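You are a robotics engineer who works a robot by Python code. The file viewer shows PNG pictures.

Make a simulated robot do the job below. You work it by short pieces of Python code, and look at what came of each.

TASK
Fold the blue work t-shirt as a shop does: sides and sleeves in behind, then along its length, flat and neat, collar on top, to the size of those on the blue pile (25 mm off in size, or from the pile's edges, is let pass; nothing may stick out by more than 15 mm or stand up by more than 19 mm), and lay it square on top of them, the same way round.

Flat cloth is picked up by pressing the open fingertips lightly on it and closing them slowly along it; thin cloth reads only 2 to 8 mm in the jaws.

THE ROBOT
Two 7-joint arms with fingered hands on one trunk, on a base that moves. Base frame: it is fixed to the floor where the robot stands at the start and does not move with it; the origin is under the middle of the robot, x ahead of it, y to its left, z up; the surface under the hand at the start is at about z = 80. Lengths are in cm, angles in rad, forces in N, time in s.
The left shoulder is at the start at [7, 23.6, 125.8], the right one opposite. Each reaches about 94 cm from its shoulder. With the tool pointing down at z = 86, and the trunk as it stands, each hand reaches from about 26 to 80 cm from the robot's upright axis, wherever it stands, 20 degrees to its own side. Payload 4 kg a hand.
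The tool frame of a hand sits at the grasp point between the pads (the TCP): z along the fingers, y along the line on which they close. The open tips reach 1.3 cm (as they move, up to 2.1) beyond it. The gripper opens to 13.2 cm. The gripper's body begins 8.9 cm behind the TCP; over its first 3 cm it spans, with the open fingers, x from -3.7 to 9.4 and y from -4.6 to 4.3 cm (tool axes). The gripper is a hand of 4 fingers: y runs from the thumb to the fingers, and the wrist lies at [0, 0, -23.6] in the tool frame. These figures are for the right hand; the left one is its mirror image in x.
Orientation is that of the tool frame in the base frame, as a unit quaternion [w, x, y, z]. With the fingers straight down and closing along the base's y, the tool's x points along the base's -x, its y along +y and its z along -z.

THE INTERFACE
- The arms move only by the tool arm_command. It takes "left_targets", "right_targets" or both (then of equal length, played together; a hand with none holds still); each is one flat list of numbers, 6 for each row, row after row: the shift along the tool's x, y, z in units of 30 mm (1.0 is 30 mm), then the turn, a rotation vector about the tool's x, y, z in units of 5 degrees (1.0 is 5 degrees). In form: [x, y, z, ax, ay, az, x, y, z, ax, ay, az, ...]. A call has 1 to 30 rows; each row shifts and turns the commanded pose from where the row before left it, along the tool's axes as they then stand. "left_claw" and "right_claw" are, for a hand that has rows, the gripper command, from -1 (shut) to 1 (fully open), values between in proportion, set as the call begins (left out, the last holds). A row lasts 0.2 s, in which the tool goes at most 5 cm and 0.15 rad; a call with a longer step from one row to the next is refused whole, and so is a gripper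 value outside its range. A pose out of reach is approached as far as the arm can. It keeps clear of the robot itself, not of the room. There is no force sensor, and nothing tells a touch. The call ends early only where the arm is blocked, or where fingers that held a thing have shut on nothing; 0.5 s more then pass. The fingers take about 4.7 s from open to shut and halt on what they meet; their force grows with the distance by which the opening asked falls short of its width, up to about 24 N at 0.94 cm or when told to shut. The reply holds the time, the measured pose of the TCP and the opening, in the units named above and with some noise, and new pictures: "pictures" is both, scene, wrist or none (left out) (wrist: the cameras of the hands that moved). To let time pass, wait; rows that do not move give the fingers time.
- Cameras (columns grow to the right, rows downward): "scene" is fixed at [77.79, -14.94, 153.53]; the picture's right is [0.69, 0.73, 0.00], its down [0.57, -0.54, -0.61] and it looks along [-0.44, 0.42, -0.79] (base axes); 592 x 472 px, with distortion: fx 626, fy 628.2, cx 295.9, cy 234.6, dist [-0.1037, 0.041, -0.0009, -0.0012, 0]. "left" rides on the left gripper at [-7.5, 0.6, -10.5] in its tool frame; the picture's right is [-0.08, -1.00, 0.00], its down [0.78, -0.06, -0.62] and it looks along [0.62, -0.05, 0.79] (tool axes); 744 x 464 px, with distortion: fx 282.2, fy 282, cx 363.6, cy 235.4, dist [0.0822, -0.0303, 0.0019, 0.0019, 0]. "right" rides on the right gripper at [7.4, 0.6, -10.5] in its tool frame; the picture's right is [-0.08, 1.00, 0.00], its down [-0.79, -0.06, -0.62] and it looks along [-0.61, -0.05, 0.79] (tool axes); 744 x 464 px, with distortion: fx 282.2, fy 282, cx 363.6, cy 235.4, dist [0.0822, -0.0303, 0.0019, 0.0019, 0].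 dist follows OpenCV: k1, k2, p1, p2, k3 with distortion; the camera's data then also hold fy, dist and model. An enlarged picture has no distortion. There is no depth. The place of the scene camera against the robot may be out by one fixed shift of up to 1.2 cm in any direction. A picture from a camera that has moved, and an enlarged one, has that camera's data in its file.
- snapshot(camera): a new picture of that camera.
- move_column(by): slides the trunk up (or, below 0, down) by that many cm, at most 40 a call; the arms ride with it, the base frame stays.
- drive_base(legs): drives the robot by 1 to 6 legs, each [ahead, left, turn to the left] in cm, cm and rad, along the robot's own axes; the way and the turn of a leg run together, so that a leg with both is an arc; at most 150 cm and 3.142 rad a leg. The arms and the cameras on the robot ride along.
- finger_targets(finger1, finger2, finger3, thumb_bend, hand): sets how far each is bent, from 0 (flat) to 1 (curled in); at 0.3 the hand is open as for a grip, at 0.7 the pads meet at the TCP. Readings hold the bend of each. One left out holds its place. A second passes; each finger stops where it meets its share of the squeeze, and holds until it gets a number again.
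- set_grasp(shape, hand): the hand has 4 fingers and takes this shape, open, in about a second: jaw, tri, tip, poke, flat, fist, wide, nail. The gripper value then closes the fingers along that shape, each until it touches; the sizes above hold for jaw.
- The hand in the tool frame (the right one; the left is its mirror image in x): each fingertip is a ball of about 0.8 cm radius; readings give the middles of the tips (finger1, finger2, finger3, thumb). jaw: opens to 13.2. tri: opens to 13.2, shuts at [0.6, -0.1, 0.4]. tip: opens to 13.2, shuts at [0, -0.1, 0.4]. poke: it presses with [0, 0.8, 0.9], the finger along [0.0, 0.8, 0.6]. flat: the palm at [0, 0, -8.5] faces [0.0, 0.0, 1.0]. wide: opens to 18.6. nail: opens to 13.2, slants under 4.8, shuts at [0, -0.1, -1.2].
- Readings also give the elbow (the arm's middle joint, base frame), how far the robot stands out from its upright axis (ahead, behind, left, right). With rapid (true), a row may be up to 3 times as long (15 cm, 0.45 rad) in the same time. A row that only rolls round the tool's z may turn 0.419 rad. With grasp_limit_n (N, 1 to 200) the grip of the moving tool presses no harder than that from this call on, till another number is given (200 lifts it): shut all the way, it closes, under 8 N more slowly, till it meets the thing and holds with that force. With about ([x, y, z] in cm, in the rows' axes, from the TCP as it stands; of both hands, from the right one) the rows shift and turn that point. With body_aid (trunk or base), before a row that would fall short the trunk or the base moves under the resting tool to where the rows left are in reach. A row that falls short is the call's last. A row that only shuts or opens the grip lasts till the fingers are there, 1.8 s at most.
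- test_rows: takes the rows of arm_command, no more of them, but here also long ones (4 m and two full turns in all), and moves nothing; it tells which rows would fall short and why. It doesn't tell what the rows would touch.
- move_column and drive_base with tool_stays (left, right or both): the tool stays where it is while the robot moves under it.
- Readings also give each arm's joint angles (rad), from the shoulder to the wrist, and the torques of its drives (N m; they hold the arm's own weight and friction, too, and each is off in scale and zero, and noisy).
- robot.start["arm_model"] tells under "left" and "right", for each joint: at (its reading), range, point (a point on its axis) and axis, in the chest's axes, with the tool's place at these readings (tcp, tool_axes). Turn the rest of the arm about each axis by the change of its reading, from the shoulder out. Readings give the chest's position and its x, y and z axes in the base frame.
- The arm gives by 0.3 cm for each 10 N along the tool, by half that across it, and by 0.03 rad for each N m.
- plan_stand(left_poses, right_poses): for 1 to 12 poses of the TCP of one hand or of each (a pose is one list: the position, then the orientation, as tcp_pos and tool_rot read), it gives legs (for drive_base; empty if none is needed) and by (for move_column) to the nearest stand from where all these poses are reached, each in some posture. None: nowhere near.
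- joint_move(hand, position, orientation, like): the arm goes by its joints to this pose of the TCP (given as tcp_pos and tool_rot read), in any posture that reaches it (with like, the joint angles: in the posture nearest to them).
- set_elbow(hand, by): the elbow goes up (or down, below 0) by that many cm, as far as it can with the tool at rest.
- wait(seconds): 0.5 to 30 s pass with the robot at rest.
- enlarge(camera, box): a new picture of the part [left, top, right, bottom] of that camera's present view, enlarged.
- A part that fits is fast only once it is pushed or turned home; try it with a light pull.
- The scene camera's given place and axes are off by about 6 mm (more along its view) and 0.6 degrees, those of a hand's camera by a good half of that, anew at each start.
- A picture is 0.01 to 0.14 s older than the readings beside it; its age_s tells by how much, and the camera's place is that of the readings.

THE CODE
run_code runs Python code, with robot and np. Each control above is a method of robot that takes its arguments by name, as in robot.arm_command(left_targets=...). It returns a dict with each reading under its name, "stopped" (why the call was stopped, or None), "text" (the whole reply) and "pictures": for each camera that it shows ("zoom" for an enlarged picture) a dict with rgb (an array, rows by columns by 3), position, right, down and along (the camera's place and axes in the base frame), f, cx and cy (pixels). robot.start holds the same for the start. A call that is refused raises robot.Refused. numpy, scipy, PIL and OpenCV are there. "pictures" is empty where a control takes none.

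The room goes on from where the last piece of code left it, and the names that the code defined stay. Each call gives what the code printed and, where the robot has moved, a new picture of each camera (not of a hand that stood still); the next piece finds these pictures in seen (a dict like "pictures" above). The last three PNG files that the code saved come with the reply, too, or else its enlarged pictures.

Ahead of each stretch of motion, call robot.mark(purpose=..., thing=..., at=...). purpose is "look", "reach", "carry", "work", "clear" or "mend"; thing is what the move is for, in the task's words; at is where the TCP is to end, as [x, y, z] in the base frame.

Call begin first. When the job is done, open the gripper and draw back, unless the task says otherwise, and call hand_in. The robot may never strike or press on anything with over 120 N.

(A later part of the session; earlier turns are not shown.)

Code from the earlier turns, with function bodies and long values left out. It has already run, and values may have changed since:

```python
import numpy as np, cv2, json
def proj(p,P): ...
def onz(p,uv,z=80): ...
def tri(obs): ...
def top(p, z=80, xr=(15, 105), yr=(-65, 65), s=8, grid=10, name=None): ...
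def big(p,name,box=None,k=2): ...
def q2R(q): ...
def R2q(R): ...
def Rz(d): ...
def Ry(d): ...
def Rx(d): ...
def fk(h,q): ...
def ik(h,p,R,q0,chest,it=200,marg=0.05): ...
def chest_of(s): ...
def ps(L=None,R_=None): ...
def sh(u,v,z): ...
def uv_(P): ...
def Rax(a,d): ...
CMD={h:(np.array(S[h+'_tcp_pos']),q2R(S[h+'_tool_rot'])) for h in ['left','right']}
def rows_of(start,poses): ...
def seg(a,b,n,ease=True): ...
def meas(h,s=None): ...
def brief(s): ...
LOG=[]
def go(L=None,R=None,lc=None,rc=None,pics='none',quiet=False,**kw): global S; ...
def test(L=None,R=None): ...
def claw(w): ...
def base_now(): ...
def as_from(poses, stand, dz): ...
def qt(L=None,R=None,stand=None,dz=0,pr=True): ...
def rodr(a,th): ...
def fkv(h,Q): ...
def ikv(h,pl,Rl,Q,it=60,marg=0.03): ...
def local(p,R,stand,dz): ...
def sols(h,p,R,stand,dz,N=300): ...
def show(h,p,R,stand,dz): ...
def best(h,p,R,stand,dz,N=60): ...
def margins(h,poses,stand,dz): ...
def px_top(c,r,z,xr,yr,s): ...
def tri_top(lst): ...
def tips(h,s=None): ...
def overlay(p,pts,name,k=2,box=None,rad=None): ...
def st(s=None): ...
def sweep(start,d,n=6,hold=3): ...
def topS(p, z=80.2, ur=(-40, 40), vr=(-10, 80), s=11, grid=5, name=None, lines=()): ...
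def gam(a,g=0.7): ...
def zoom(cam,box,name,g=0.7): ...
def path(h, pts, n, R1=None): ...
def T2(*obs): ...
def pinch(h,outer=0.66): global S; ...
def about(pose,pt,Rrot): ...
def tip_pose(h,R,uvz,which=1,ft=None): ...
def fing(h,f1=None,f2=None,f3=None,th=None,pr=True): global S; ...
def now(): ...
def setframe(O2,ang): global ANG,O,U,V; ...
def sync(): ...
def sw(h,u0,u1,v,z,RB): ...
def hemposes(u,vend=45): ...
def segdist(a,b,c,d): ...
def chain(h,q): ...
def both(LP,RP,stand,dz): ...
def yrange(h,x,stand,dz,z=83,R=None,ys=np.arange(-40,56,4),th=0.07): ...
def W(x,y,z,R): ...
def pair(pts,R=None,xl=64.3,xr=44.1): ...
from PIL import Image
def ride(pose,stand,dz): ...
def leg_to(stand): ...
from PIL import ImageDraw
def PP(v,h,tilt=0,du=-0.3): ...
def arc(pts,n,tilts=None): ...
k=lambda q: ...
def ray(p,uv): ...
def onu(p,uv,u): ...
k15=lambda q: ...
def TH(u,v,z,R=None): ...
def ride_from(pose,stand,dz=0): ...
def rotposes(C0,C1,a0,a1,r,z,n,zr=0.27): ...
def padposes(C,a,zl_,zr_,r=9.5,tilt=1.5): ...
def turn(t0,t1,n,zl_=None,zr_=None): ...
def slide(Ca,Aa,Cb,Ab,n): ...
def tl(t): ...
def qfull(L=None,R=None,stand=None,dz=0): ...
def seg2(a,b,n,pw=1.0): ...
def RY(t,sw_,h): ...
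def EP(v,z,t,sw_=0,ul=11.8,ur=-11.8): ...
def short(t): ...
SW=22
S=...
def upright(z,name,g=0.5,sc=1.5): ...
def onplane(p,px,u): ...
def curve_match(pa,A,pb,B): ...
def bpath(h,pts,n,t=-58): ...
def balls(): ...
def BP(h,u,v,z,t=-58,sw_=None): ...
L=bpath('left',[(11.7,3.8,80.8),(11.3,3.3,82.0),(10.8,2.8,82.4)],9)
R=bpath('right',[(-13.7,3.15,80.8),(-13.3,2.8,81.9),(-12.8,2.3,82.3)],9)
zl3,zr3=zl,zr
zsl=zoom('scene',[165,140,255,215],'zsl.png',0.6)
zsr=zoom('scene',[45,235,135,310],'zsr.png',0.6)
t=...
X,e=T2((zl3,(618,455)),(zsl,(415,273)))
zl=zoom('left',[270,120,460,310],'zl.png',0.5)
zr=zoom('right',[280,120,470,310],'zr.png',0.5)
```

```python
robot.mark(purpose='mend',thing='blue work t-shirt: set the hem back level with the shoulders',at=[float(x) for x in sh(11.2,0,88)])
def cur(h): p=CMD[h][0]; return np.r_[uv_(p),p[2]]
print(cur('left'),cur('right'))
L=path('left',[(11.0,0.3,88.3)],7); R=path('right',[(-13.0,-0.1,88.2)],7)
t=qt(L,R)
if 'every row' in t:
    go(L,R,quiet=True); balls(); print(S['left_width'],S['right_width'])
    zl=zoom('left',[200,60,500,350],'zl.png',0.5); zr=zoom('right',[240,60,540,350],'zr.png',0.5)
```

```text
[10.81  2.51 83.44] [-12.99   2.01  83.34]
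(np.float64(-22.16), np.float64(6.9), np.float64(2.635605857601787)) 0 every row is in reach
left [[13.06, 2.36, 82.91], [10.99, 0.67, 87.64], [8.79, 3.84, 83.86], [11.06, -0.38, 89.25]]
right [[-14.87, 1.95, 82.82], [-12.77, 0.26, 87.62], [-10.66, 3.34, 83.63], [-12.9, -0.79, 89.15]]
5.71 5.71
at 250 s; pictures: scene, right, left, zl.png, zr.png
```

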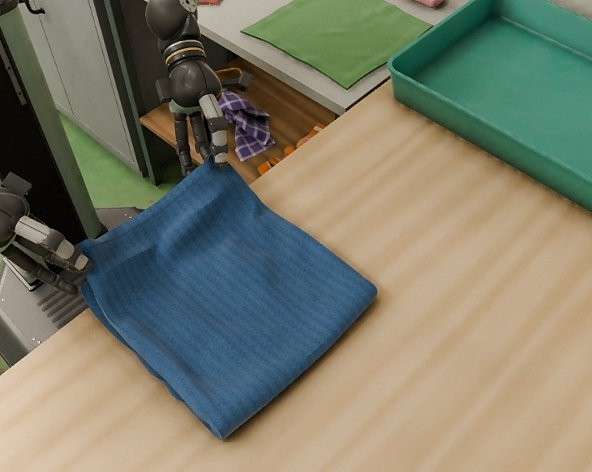

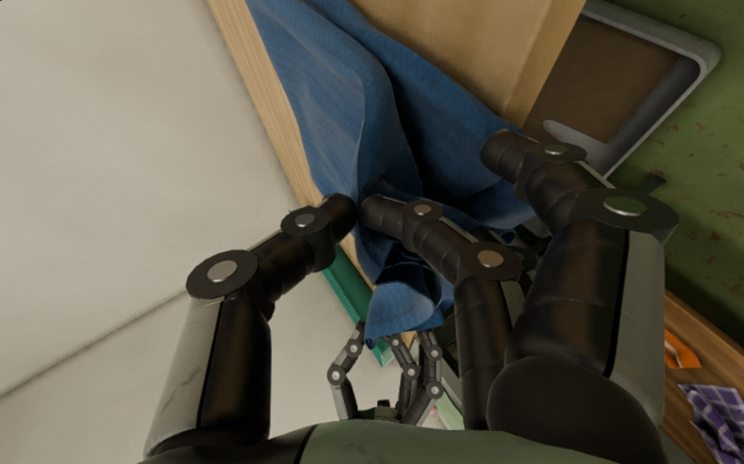

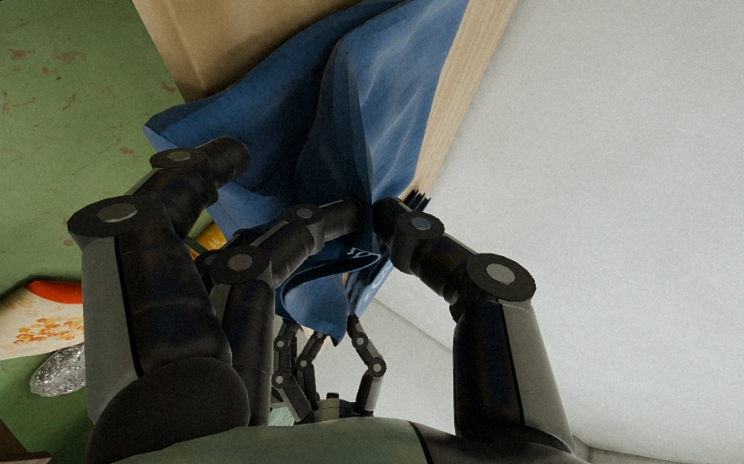

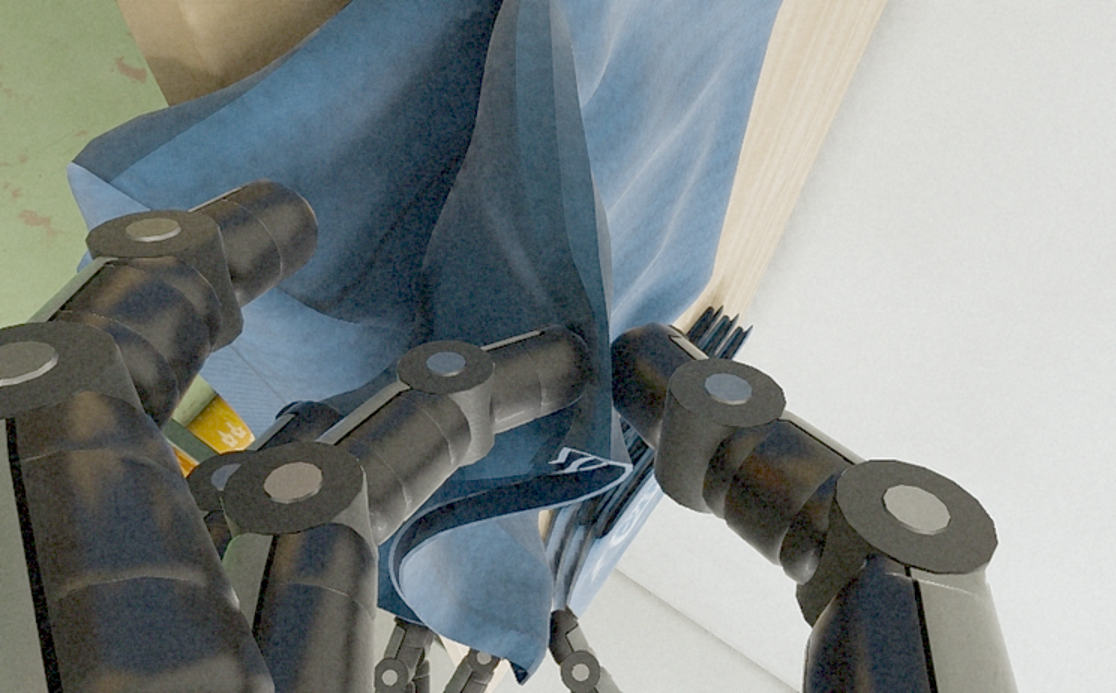

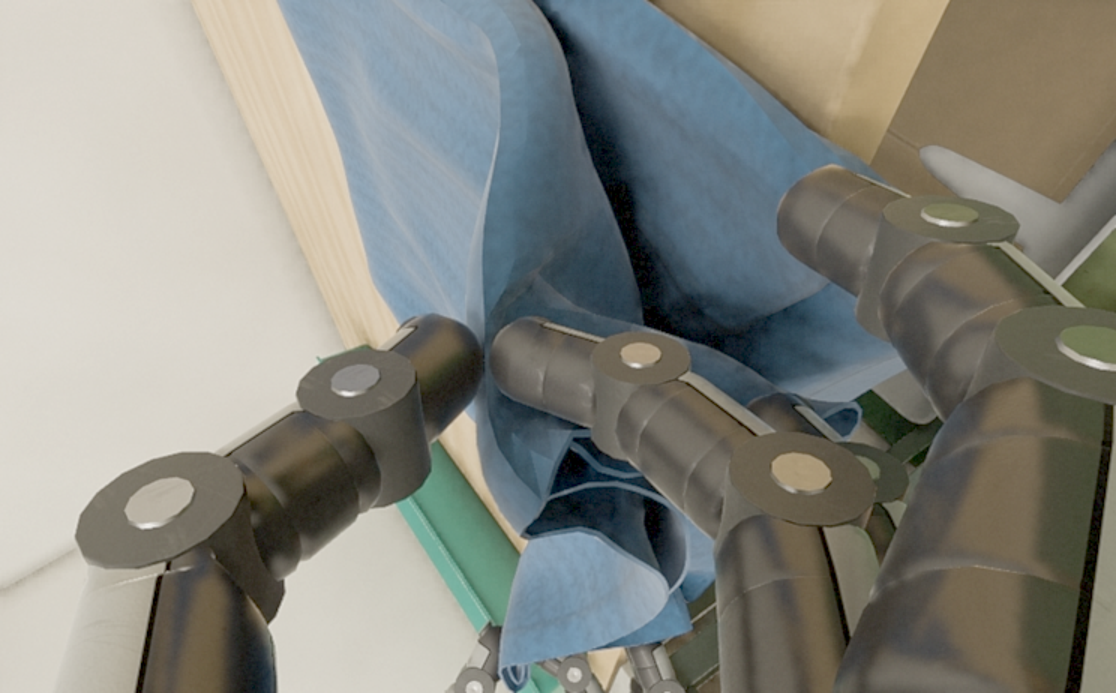

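```python
ps_=robot.snapshot(camera='scene')['pictures']['scene']
topS(ps_,z=80.8,ur=(-22,22),vr=(-36,12),s=20,name='cur_top.png')
print([np.round(uv_(onz(ps_,q,80))[0],2).tolist() for q in [(30,352),(60,329),(260,178),(300,148)]])
print('L sh',[onplane(zl,(68,165),u) for u in (12,12.5,13)])
```

```text
[[-24.11, -0.17], [-19.31, -0.15], [18.55, -0.14], [27.88, -0.13]]
L sh [array([12.  ,  2.87, 77.45]), array([12.5 ,  3.07, 78.16]), array([13.  ,  3.26, 78.87])]
at 251 s; pictures: cur_top.png
```

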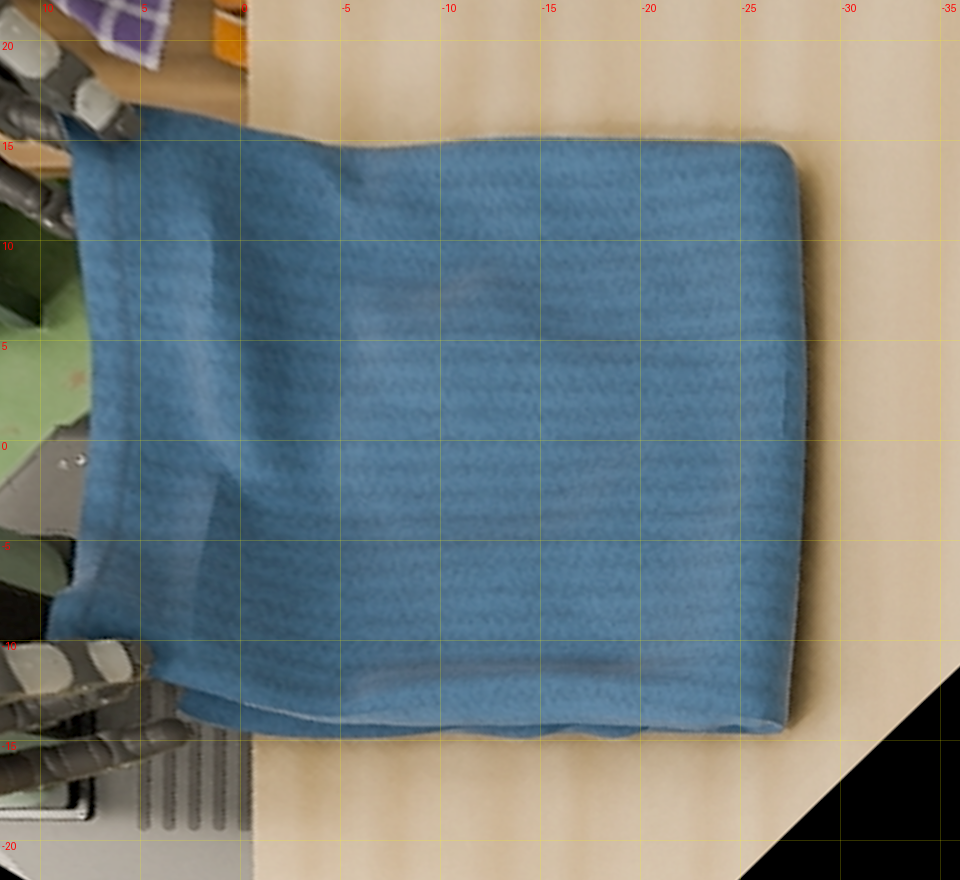

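```python
fing('left',0.66,None,0.66,None); fing('right',0.66,None,0.66,None)
fp=np.array([0,-0.25,0.32])
def HP(v,h,t,ul=11.9,ur=-13.9,dv=0.2):
    Rl=RY(t,SW,'left'); Rr=RY(t,SW,'right')
    return (sh(ul-0.15,v+dv-0.12,80.2+h)-Rl@fp,Rl),(sh(ur,v-dv-0.12,80.35+h)-Rr@fp,Rr)
def hpath(pts,n,t,**kw):
    P=[HP(*q,t,**kw) for q in pts]
    return [path(h,[tuple(np.r_[uv_(p[k][0]),p[k][0][2]]) for p in P],n,P[-1][k][1]) for k,h in enumerate(['left','right'])]
L,R=hpath([(-5.5,14),(-12,21),(-19.5,27.8),(-26,30.8),(-29.5,31.0)],26,-25,ul=12.3,ur=-13.5)
t=qt(L,R)
if 'every row' in t:
    robot.mark(purpose='mend',thing='blue work t-shirt: peel the hem half up to lay it anew',at=[float(x) for x in L[-1][0]])
    go(L,R)
    ps_=robot.snapshot(camera='scene')['pictures']['scene']
```

```text
left t 251.9 [0.62, 0.7, 0.62, 0.69] [[-2.26, 2.11, 0.6], [0.03, 0.75, 0.3], [2.38, 2.09, 0.59], [-0.04, -1.17, 0.3]] None
right t 253.3 [0.62, 0.71, 0.63, 0.69] [[2.25, 2.08, 0.65], [-0.09, 0.7, 0.29], [-2.28, 1.92, 0.51], [0.07, -1.16, 0.33]] None
(np.float64(-22.16), np.float64(6.9), np.float64(2.635605857601787)) 0 every row is in reach
t 259.0 stopped None base [-22.16, 6.9, 0.046] chest z 138.66
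  left [ 53.4   23.25 111.45] err [-0.14  0.18  0.09] rot err [-0.1 -0.4  0.2] w 1.91 bend [0.66, 0.7, 0.66, 0.69]
     q [1.587, 0.541, -1.621, 1.199, -0.955, 0.072, -0.963] tq [32.88, -1.63, 7.62, -0.14, 1.27, 0.13, 0.06] elb [14.49, 47.4, 139.01]
  right [ 55.11  -2.71 111.66] err [-0.18  0.05  0.15] rot err [ 0.  -0.4 -0.2] w 1.91 bend [0.66, 0.71, 0.66, 0.69]
     q [1.641, 0.527, -1.721, 1.176, -0.902, 0.143, -0.942] tq [24.34, -1.32, 9.5, 0.66, 1.33, -0.15, 0.1] elb [18.2, -29.59, 140.41]
at 259 s; pictures: scene, right, left
```

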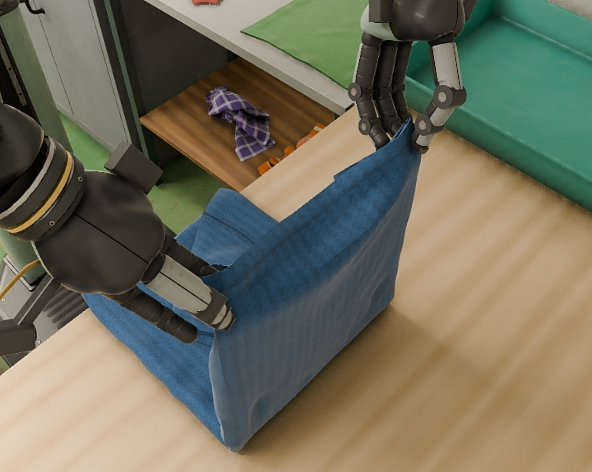

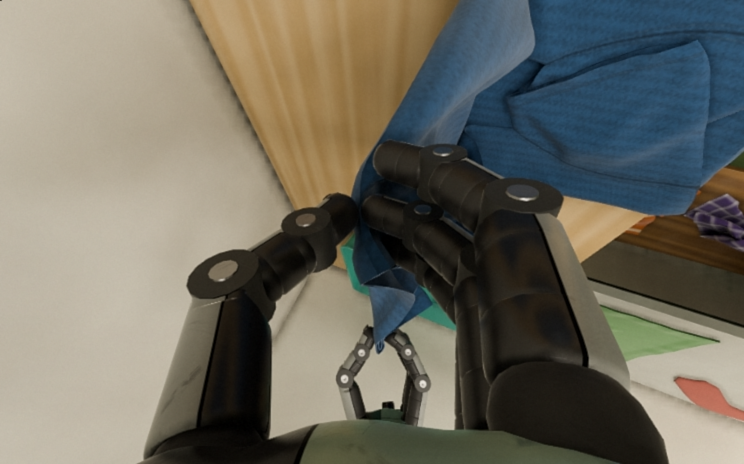

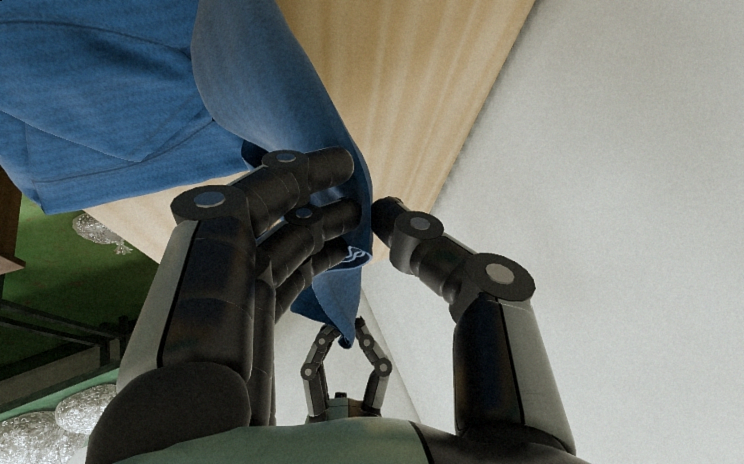

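```python
pl=robot.snapshot(camera='left')['pictures']['left']; pr_=robot.snapshot(camera='right')['pictures']['right']
a=topS(pl,z=80.6,ur=(-20,20),vr=(-38,10),s=15); b=topS(pr_,z=80.6,ur=(-20,20),vr=(-38,10),s=15)
Image.fromarray(np.hstack([a,b])).save('hem.png')
topS(ps_,z=80.3,ur=(-22,22),vr=(-38,12),s=18,name='cur_top.png')
zr=zoom('right',[340,0,744,260],'zr.png',0.6)
```

```text
at 260 s; pictures: hem.png, cur_top.png, zr.png
```

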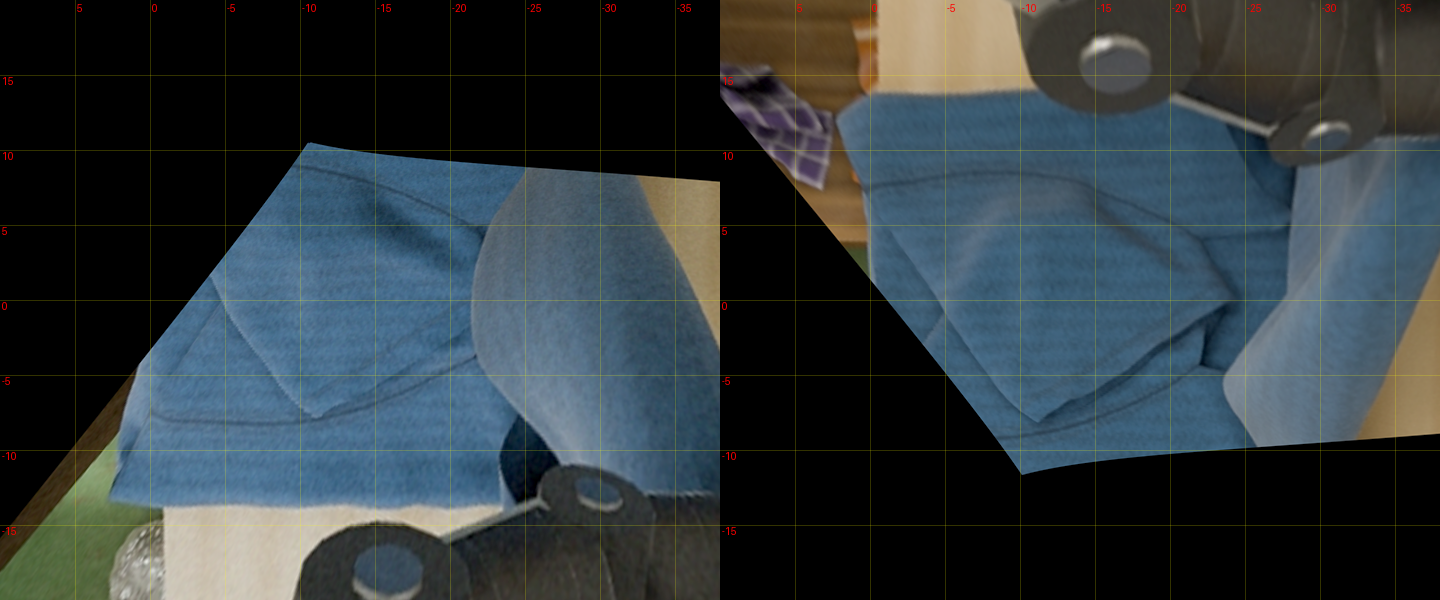

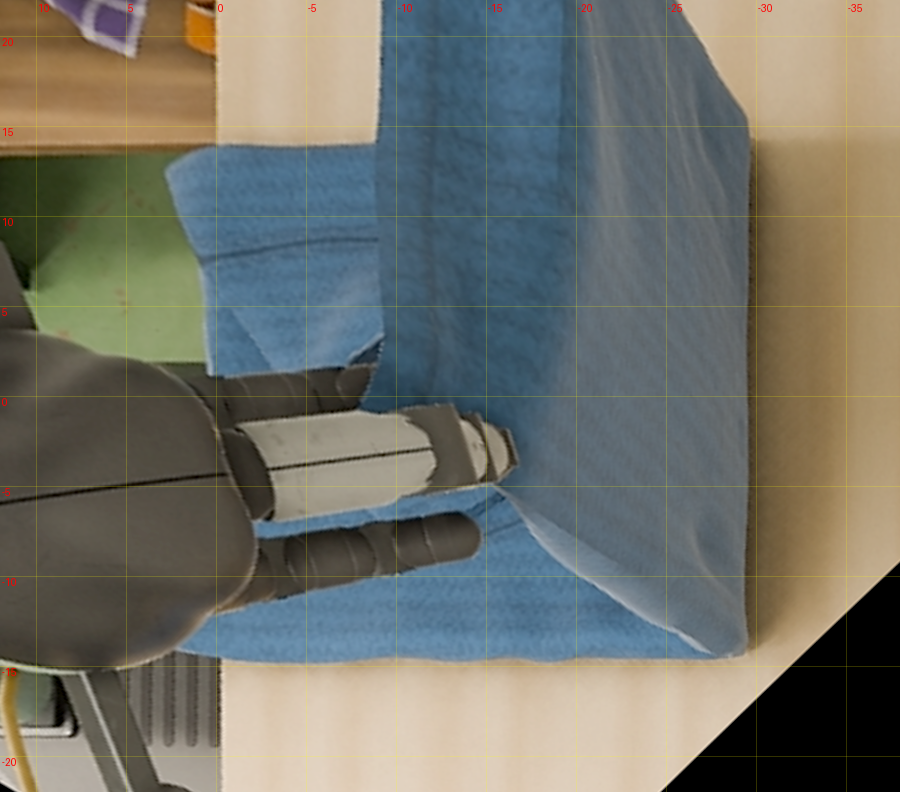

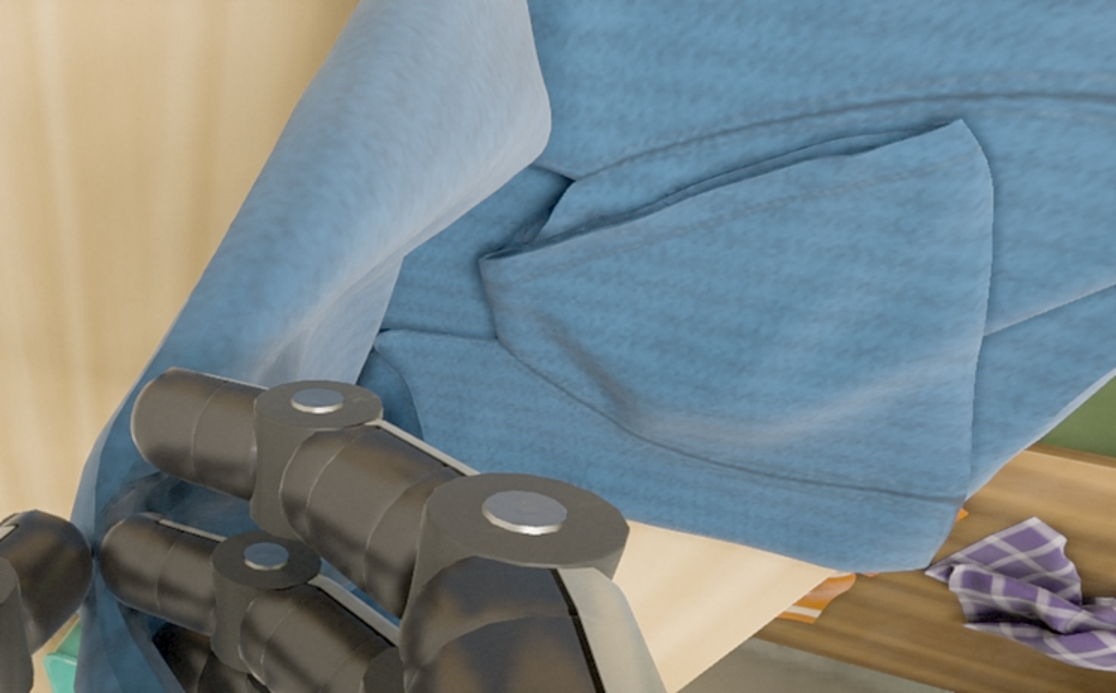

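```python
zl=zoom('left',[150,0,420,360],'zl.png',0.55); zr=zoom('right',[320,0,560,360],'zr.png',0.55); zs=zoom('scene',[170,100,440,340],'zs.png',0.6)
```

```text
at 260 s; pictures: zl.png, zr.png, zs.png
```

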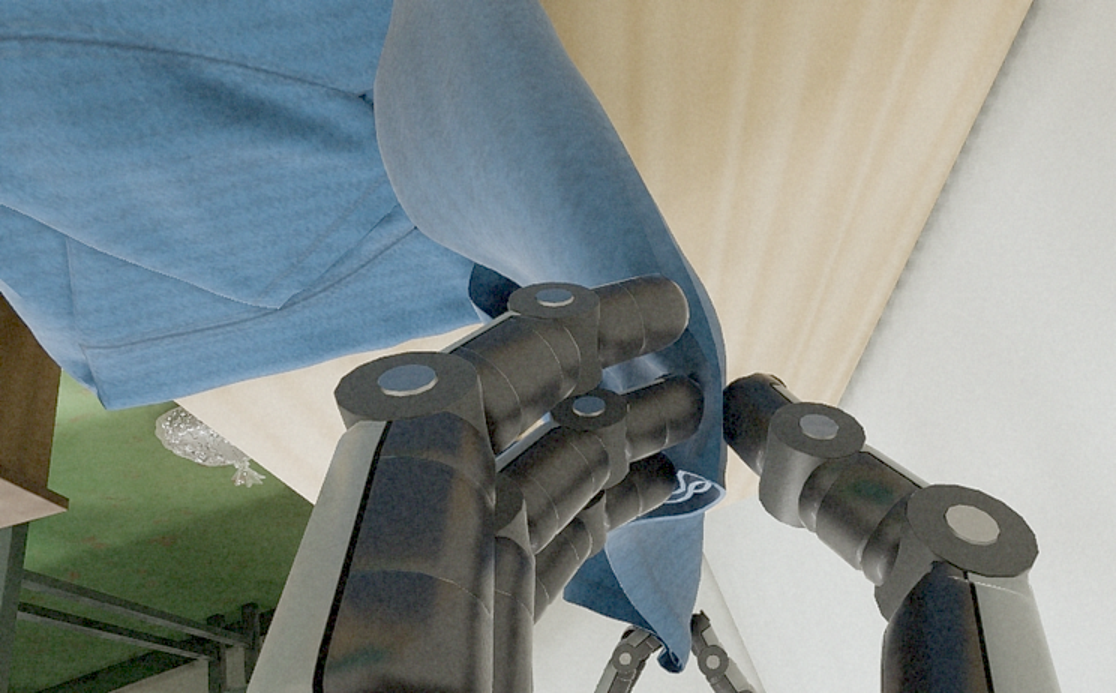

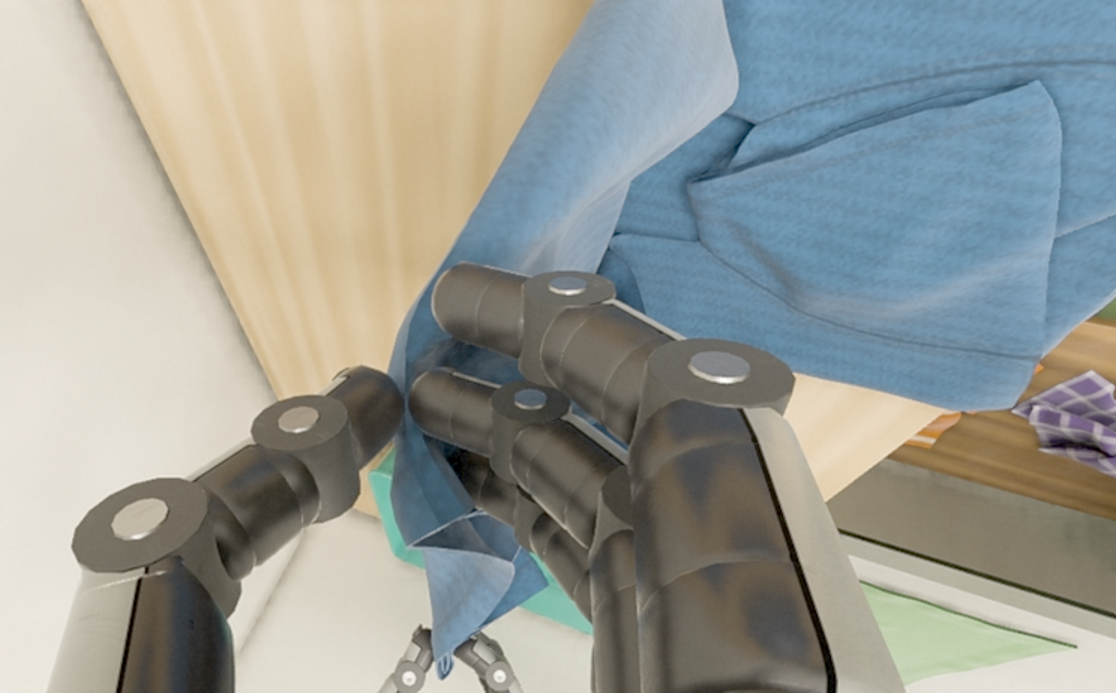

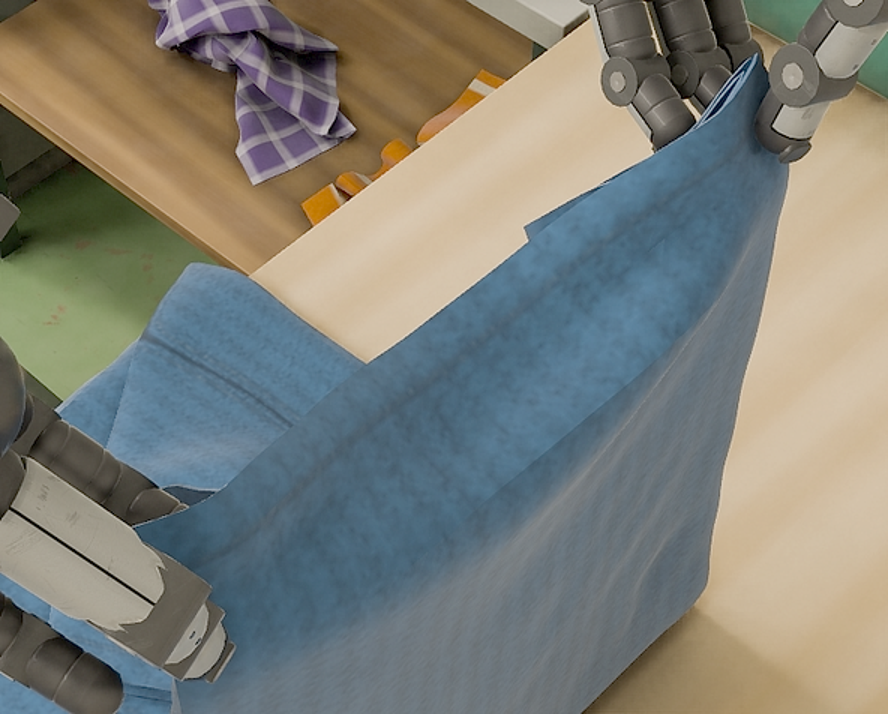

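```python
L,R=hpath([(-24,30.6),(-18.4,28.1),(-12.0,21.6),(-8.0,16.4),(-4.2,11.1),(-1.0,6.0)],28,-58,ul=12.1,ur=-13.9,dv=0.1)
t=qt(L,R)
if 'every row' in t:
    robot.mark(purpose='mend',thing='blue work t-shirt: lay the hem level with the shoulders',at=[float(x) for x in L[-1][0]])
    go(L,R)
    ps_=robot.snapshot(camera='scene')['pictures']['scene']
    topS(ps_,z=80.8,ur=(-22,22),vr=(-38,12),s=18,name='cur_top.png')
    zl=zoom('left',[100,0,540,360],'zl.png',0.5); zr=zoom('right',[200,0,640,360],'zr.png',0.5)
```

```text
(np.float64(-22.16), np.float64(6.9), np.float64(2.635605857601787)) 0 every row is in reach
t 266.6 stopped None base [-22.16, 6.9, 0.046] chest z 138.64
  left [24.94 21.51 86.19] err [-0.21  0.12  0.04] rot err [-0.2  0.  -0.1] w 1.93 bend [0.66, 0.7, 0.66, 0.69]
     q [0.724, 0.831, -2.03, 1.85, 0.84, -0.527, -1.991] tq [14.99, 6.35, 3.72, 7.06, 1.56, 0.44, 0.04] elb [-1.39, 55.2, 118.62]
  right [26.57 -4.54 86.41] err [-0.15  0.12  0.11] rot err [-0.1 -0.3 -0.1] w 1.91 bend [0.66, 0.71, 0.66, 0.69]
     q [0.794, 0.846, -2.11, 1.848, 0.846, -0.515, -1.95] tq [11.01, 2.42, 5.21, 6.18, 1.45, 0.4, 0.01] elb [3.78, -39.7, 119.99]
at 267 s; pictures: scene, right, left, cur_top.png, zl.png, zr.png
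```

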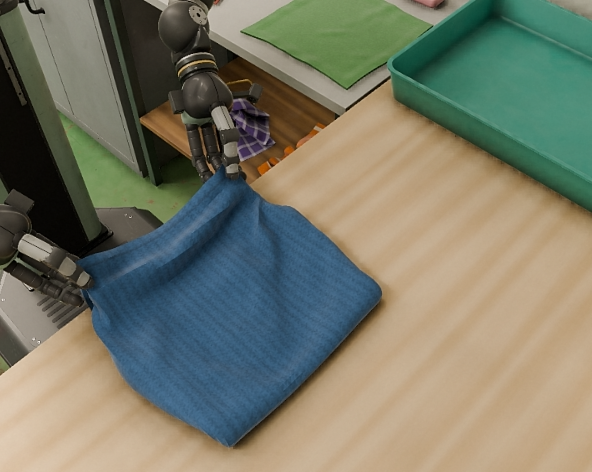

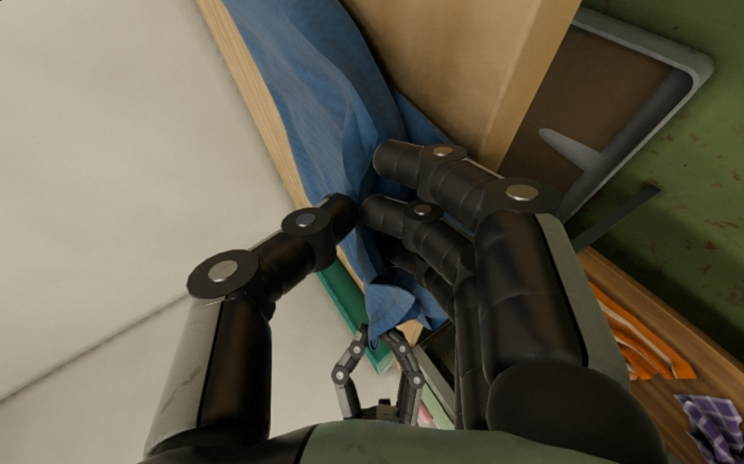

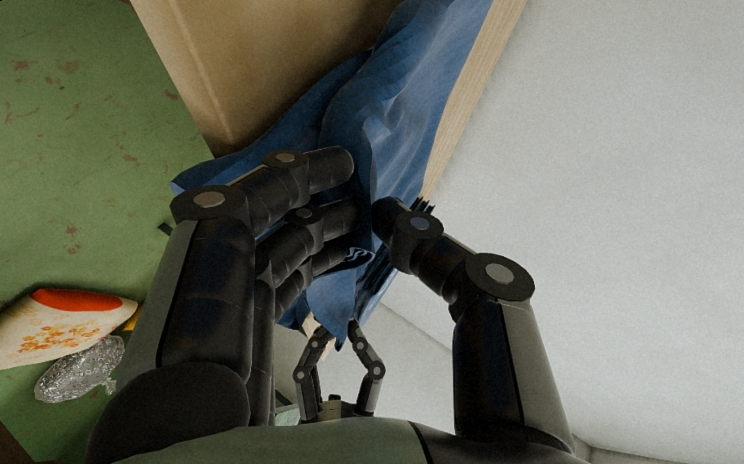

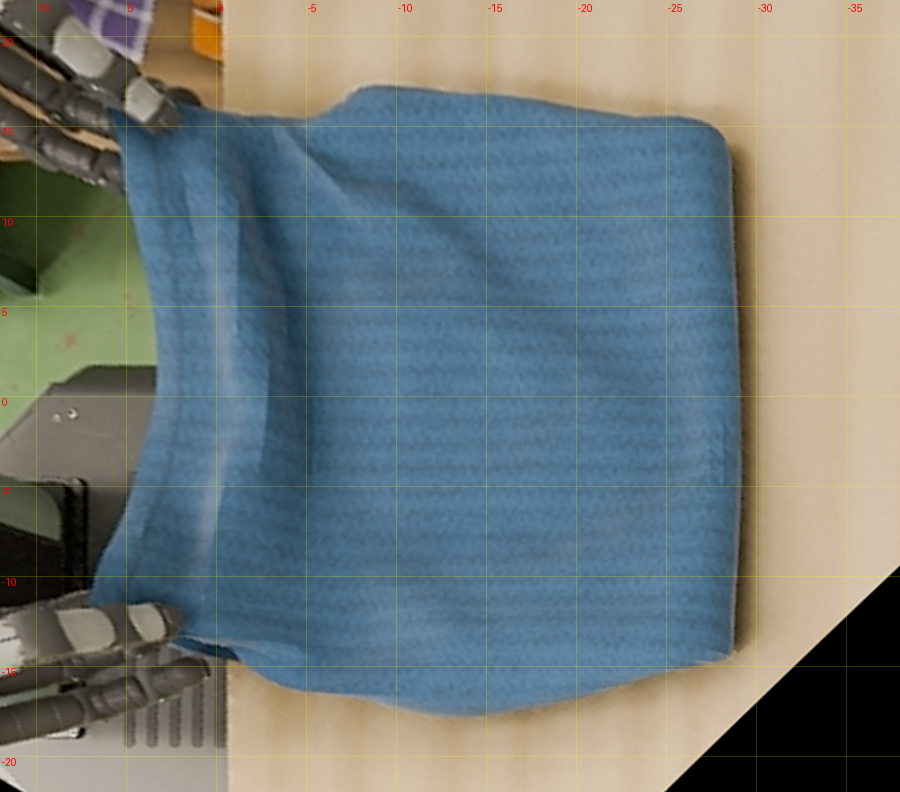

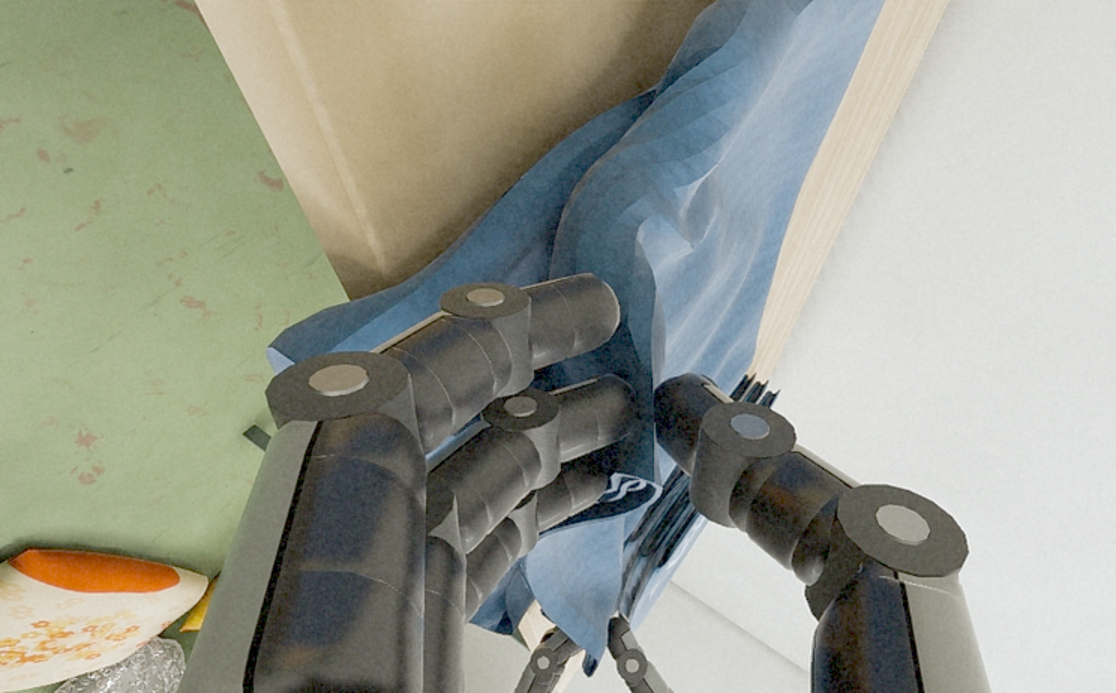

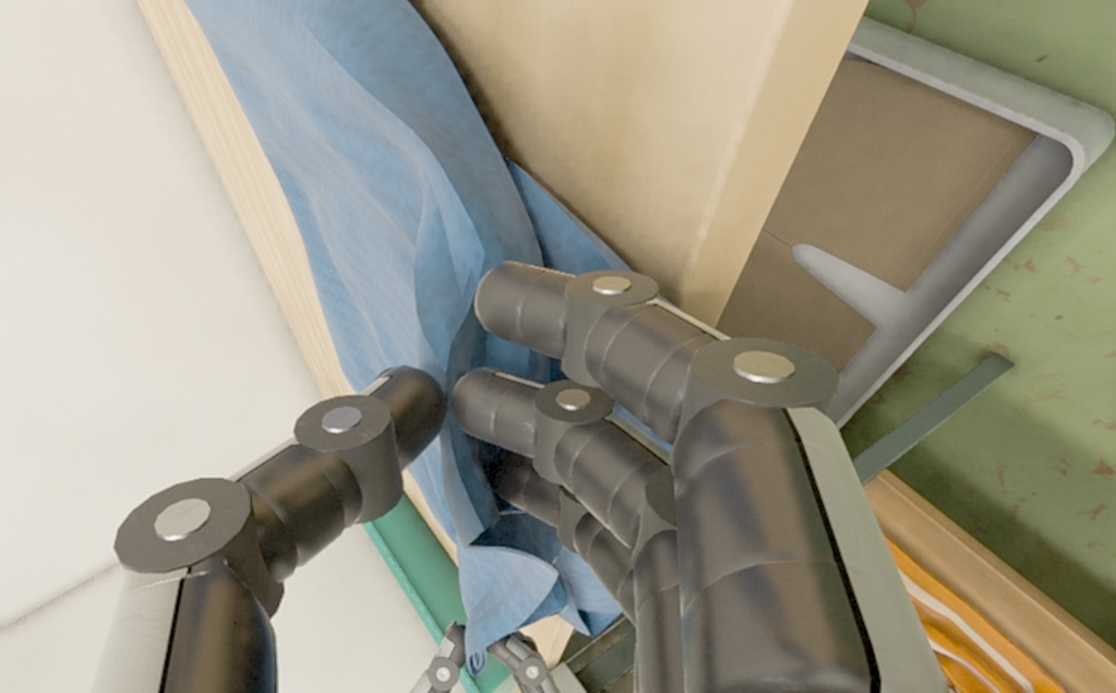

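```python
def HQ(v,h,t,sw_,ul=12.1,ur=-13.9):
    Rl=RY(t,sw_,'left'); Rr=RY(t,sw_,'right')
    return (sh(ul,v,80.2+h)-Rl@fp,Rl),(sh(ur,v,80.35+h)-Rr@fp,Rr)
seq=[(-31,31.5,-20,15),(-38,30.5,-15,12),(-44,26.3,-10,8),(-53,15,-5,4),(-60.4,2.3,0,0),(-59,1,0,0)]
for stand in [(3,5,3),(9,-3,10),(12,-5,14),(15,-7,16),(18,-8,18),(21,-8,20)]:
  for dz in (0,6,13):
    m=both([HQ(*q)[0] for q in seq],[HQ(*q)[1] for q in seq],stand,dz); print(stand,dz,np.round(m[:,0],2),np.round(m[:,1],2))
```

```text
(3, 5, 3) 0 [ 0.38  0.42  0.37  0.15 -1.   -1.  ] [ 0.41  0.44  0.42  0.06 -1.   -1.  ]
(3, 5, 3) 6 [ 0.37  0.47  0.43  0.1  -1.   -1.  ] [ 0.39  0.48  0.4   0.01 -1.   -1.  ]
(3, 5, 3) 13 [ 0.37  0.5   0.47 -1.   -1.   -1.  ] [ 0.4   0.51  0.46  0.   -1.   -1.  ]
(9, -3, 10) 0 [ 0.32  0.41  0.4   0.32 -1.   -1.  ] [ 0.21  0.39  0.43  0.38 -1.   -1.  ]
(9, -3, 10) 6 [ 0.29  0.45  0.44  0.35 -1.   -1.  ] [ 0.19  0.48  0.39  0.41 -1.   -1.  ]
(9, -3, 10) 13 [ 0.3   0.51  0.47  0.32 -1.   -1.  ] [ 0.19  0.49  0.43  0.45 -1.   -1.  ]
(12, -5, 14) 0 [ 0.29  0.4   0.41  0.36 -1.   -1.  ] [0.11 0.38 0.39 0.39 0.   0.  ]
(12, -5, 14) 6 [ 0.26  0.42  0.36  0.4  -1.   -1.  ] [ 0.07  0.36  0.44  0.41 -0.13 -0.17]
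(12, -5, 14) 13 [ 0.28  0.51  0.44  0.42 -1.   -1.  ] [ 0.09  0.37  0.4   0.46 -1.   -1.  ]
(15, -7, 16) 0 [ 0.24  0.44  0.41  0.38 -1.   -1.  ] [0.04 0.3  0.4  0.37 0.21 0.33]
(15, -7, 16) 6 [ 0.21  0.46  0.45  0.42 -1.   -1.  ] [0.   0.26 0.41 0.43 0.02 0.36]
(15, -7, 16) 13 [ 0.23  0.47  0.48  0.44 -1.   -1.  ] [ 0.02  0.29  0.41  0.47 -0.12 -0.14]
(18, -8, 18) 0 [0.19 0.42 0.37 0.39 0.   0.  ] [-1.    0.21  0.4   0.41  0.32  0.39]
(18, -8, 18) 6 [ 0.16  0.44  0.45  0.32 -1.   -1.  ] [-1.    0.18  0.43  0.44  0.38  0.42]
(18, -8, 18) 13 [ 0.17  0.45  0.42  0.47 -1.   -1.  ] [-1.    0.2   0.43  0.45  0.3   0.17]
(21, -8, 20) 0 [0.12 0.37 0.41 0.41 0.15 0.09] [-1.    0.11  0.33  0.36  0.37  0.4 ]
(21, -8, 20) 6 [0.09 0.37 0.45 0.44 0.   0.16] [-1.    0.08  0.33  0.43  0.41  0.4 ]
(21, -8, 20) 13 [ 0.1   0.38  0.48  0.47 -1.   -1.  ] [-1.    0.09  0.37  0.44  0.43  0.47]
at 267 s; pictures: none, as the robot has not moved
```

```python
pics=[(r['robot x, y, heading'],r['chest position'][2],r['pictures']['scene']) for r in LOG if r.get('pictures') and 'scene' in r['pictures']]
print([(p[0],p[1]) for p in pics])
ims=[pics[i][2]['rgb'][:, :200] for i in (-5,-4,-3,-2,-1)]
Image.fromarray(np.hstack(ims)).resize((1500,708),Image.LANCZOS).save('cols.png')
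for stand in [(18,-8,8),(21,-8,9),(22.5,-7.5,9),(25,-9,10)]:
  for dz in (3,8,13):
    m=both([HQ(*q)[0] for q in seq],[HQ(*q)[1] for q in seq],stand,dz); print(stand,dz,np.round(m[:,0],2),np.round(m[:,1],2))
```

```text
[([-0.03, -0.14, -0.001], 125.85), ([-0.03, -0.14, -0.001], 125.7), ([-0.03, -0.14, -0.001], 125.62), ([-0.03, -0.14, -0.001], 125.63), ([-0.03, -0.14, -0.001], 125.82), ([-0.03, -0.14, -0.001], 125.81), ([-0.03, -0.14, -0.001], 125.88), ([-0.03, -0.14, -0.001], 125.88), ([-0.03, -0.14, -0.001], 125.72), ([-0.03, -0.14, -0.001], 125.72), ([-0.03, -0.14, -0.001], 125.72), ([-0.03, -0.14, -0.001], 125.77), ([-0.03, -0.14, -0.001], 125.9), ([-0.03, -0.14, -0.001], 125.91), ([-0.03, -0.14, -0.001], 125.9), ([-0.03, -0.14, -0.001], 125.71), ([-0.03, -0.14, -0.001], 125.77), ([-0.03, -0.14, -0.001], 125.77), ([-0.03, -0.14, -0.001], 125.77), ([-0.03, -0.14, -0.001], 125.77), ([-0.03, -0.14, -0.001], 125.77), ([-0.03, -0.14, -0.001], 125.8), ([-0.03, -0.14, -0.001], 125.77), ([-0.03, -0.14, -0.001], 125.76), ([-0.03, -0.14, -0.001], 125.76), ([-0.03, -0.14, -0.001], 125.73), ([-0.03, -0.14, -0.001], 125.73), ([-0.03, -0.14, -0.001], 137.78), ([-0.03, -0.14, -0.001], 137.78), ([-0.03, -0.14, -0.001], 137.72), ([-0.03, -0.14, -0.001], 137.72), ([-0.03, -0.14, -0.001], 137.73), ([21.13, -9.33, -0.001], 137.74), ([21.12, -9.32, -0.001], 129.89), ([21.12, -9.32, -0.001], 129.73), ([21.12, -9.32, -0.001], 129.73), ([21.12, -9.32, 0.001], 129.73), ([21.12, -9.32, -0.001], 129.74), ([12.1, -7.88, -0.137], 138.68), ([9.63, -4.01, 0.349], 138.71), ([8.88, -2.79, 0.003], 138.68), ([-22.11, 6.88, 0.046], 138.71)]
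(18, -8, 8) 3 [0.03 0.31 0.34 0.37 0.15 0.28] [ 0.08  0.34  0.49  0.42 -0.23  0.1 ]
(18, -8, 8) 8 [0.02 0.3  0.38 0.43 0.   0.07] [ 0.06  0.33  0.48  0.45 -0.17  0.  ]
(18, -8, 8) 13 [ 0.04  0.31  0.41  0.45 -1.   -0.13] [ 0.08  0.34  0.47  0.45 -1.   -1.  ]
(21, -8, 9) 3 [-1.    0.22  0.33  0.4   0.38  0.4 ] [-1.    0.25  0.49  0.33  0.28  0.32]
(21, -8, 9) 8 [-1.    0.21  0.38  0.42  0.28  0.36] [-1.    0.24  0.43  0.44  0.19  0.24]
(21, -8, 9) 13 [-1.    0.23  0.43  0.47  0.05  0.09] [0.   0.25 0.49 0.46 0.   0.  ]
(22.5, -7.5, 9) 3 [-1.    0.17  0.29  0.41  0.39  0.42] [-1.    0.2   0.44  0.45  0.35  0.35]
(22.5, -7.5, 9) 8 [-1.    0.16  0.36  0.42  0.38  0.43] [-1.    0.19  0.44  0.46  0.29  0.33]
(22.5, -7.5, 9) 13 [-1.    0.18  0.43  0.48  0.22  0.3 ] [-1.    0.2   0.47  0.47  0.1   0.21]
(25, -9, 10) 3 [-1.    0.12  0.34  0.39  0.39  0.4 ] [-1.    0.16  0.39  0.45  0.39  0.41]
(25, -9, 10) 8 [-1.    0.11  0.28  0.4   0.41  0.46] [-1.    0.15  0.4   0.46  0.35  0.38]
(25, -9, 10) 13 [-1.    0.13  0.39  0.47  0.39  0.41] [-1.    0.16  0.42  0.44  0.26  0.3 ]
at 267 s; pictures: cols.png
```

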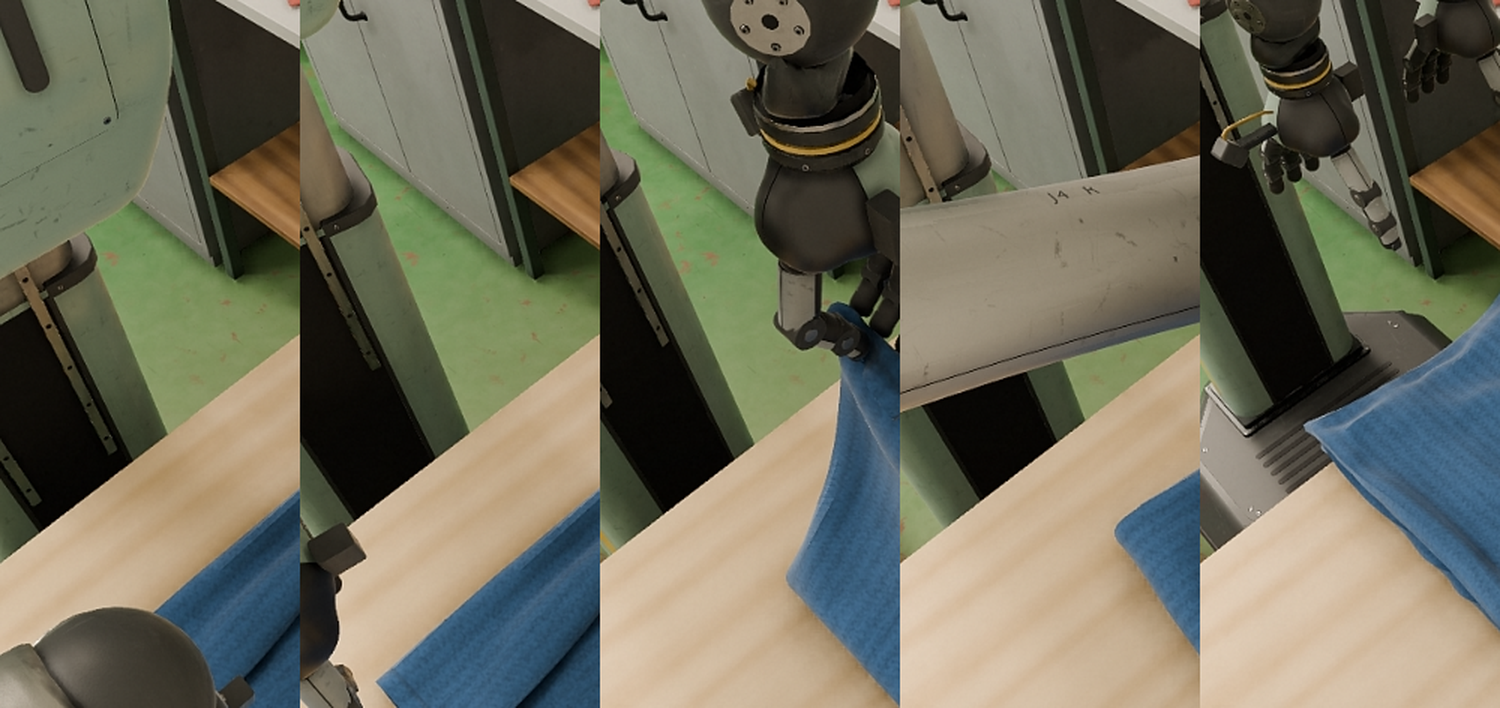

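```python
def inbase(i,px):
    b,_,p=pics[i]; Rb=Rz(np.degrees(b[2])); c=Rb.T@(np.array(p['position'])-np.array([b[0],b[1],0])); d=Rb.T@ray(p,k15(px))[0]; return c,d
def trib(obs):
    A=np.zeros((3,3));bb=np.zeros(3); L_=[inbase(*o) for o in obs]
    for c,d in L_:
        M=np.eye(3)-np.outer(d,d); A+=M; bb+=M@c
    X=np.linalg.solve(A,bb); return np.round(X,1),[round(float(np.linalg.norm(np.cross(X-c,d))),2) for c,d in L_]
print('bolt',trib([(-4,(35,226)),(-3,(12,199)),(-2,(62,187))]))
print('rail end',trib([(-4,(76,368)),(-3,(66,345))]))
print('rail end',trib([(-5,(112,452)),(-4,(76,368))]))
# front face from its silhouette/edge lines: intersect vertical planes
def vline(obs):
    A=[];bb=[]
    for o in obs:
        c,d=inbase(*o); n=np.array([-d[1],d[0]]); n/=np.linalg.norm(n); A.append(n); bb.append(n@c[:2])
    x=np.linalg.lstsq(np.array(A),np.array(bb),rcond=None); return np.round(x[0],1),x[1]
print('edge of black face',vline([(-5,(128,455)),(-4,(128,455)),(-3,(128,460)),(-1,(135,352))]))
```

```text
bolt (array([-7. ,  7.3, 91.7]), [0.44, 0.15, 0.56])
rail end (array([-5.8,  4.4, 72.9]), [0.26, 0.26])
rail end (array([ 6.5,  3.3, 86.1]), [0.99, 0.99])
edge of black face (array([-6.1,  5.8]), array([1.64]))
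at 267 s; pictures: none, as the robot has not moved
```

```python
def qpath(pts,n,t,sw_,**kw):
    P=[HQ(*q,t,sw_,**kw) for q in pts]
    return [path(h,[tuple(np.r_[uv_(p[k][0]),p[k][0][2]]) for p in P],n,P[-1][k][1]) for k,h in enumerate(['left','right'])]
for stand in [(-22,6.9,3),(-7,0,4.5),(8,-6,6),(15,-7,7.5),(22.5,-8,9)]:
    sq=[(-31,32,-25,15),(-46,24.5,-10,6)]
    m=both([HQ(*q)[0] for q in sq],[HQ(*q)[1] for q in sq],stand,13); print(stand,np.round(m[:,0],2),np.round(m[:,1],2))
L,R=qpath([(-4.2,11.1),(-8,16.4),(-12,21.6),(-18.4,28.2),(-25,31.3),(-31,32)],22,-25,15,ul=12.3,ur=-13.7)
t=qt(L,R)
if 'every row' in t:
    robot.mark(purpose='mend',thing='blue work t-shirt: open the length fold to set its sides right',at=[float(x) for x in sh(12.3,-60,82.5)])
    go(L,R)
    ps_=robot.snapshot(camera='scene')['pictures']['scene']
```

```text
(-22, 6.9, 3) [ 0.6 -1. ] [ 0.53 -1.  ]
(-7, 0, 4.5) [0.56 0.01] [ 0.58 -0.22]
(8, -6, 6) [0.25 0.46] [0.28 0.45]
(15, -7, 7.5) [0.06 0.45] [0.09 0.47]
(22.5, -8, 9) [-1.    0.43] [-1.    0.47]
(np.float64(-22.16), np.float64(6.9), np.float64(2.635605857601787)) 0 every row is in reach
t 272.2 stopped None base [-22.16, 6.9, 0.046] chest z 138.71
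  left [ 54.92  23.44 112.44] err [-0.18  0.17  0.07] rot err [-0.1 -0.4 -0.1] w 1.91 bend [0.66, 0.7, 0.66, 0.69]
     q [1.604, 0.442, -1.585, 1.086, -1.073, -0.021, -0.983] tq [33.69, 0.15, 7.27, 0.76, 1.15, -0.18, 0.07] elb [16.01, 44.2, 139.8]
  right [ 56.33  -2.79 112.73] err [-0.14  0.07  0.21] rot err [ 0.1 -0.3 -0.2] w 1.91 bend [0.66, 0.71, 0.66, 0.69]
     q [1.665, 0.438, -1.707, 1.091, -1.014, 0.061, -0.939] tq [25.07, -1.41, 9.27, 0.57, 1.07, -0.26, 0.08] elb [19.21, -26.7, 141.39]
at 272 s; pictures: scene, right, left
```

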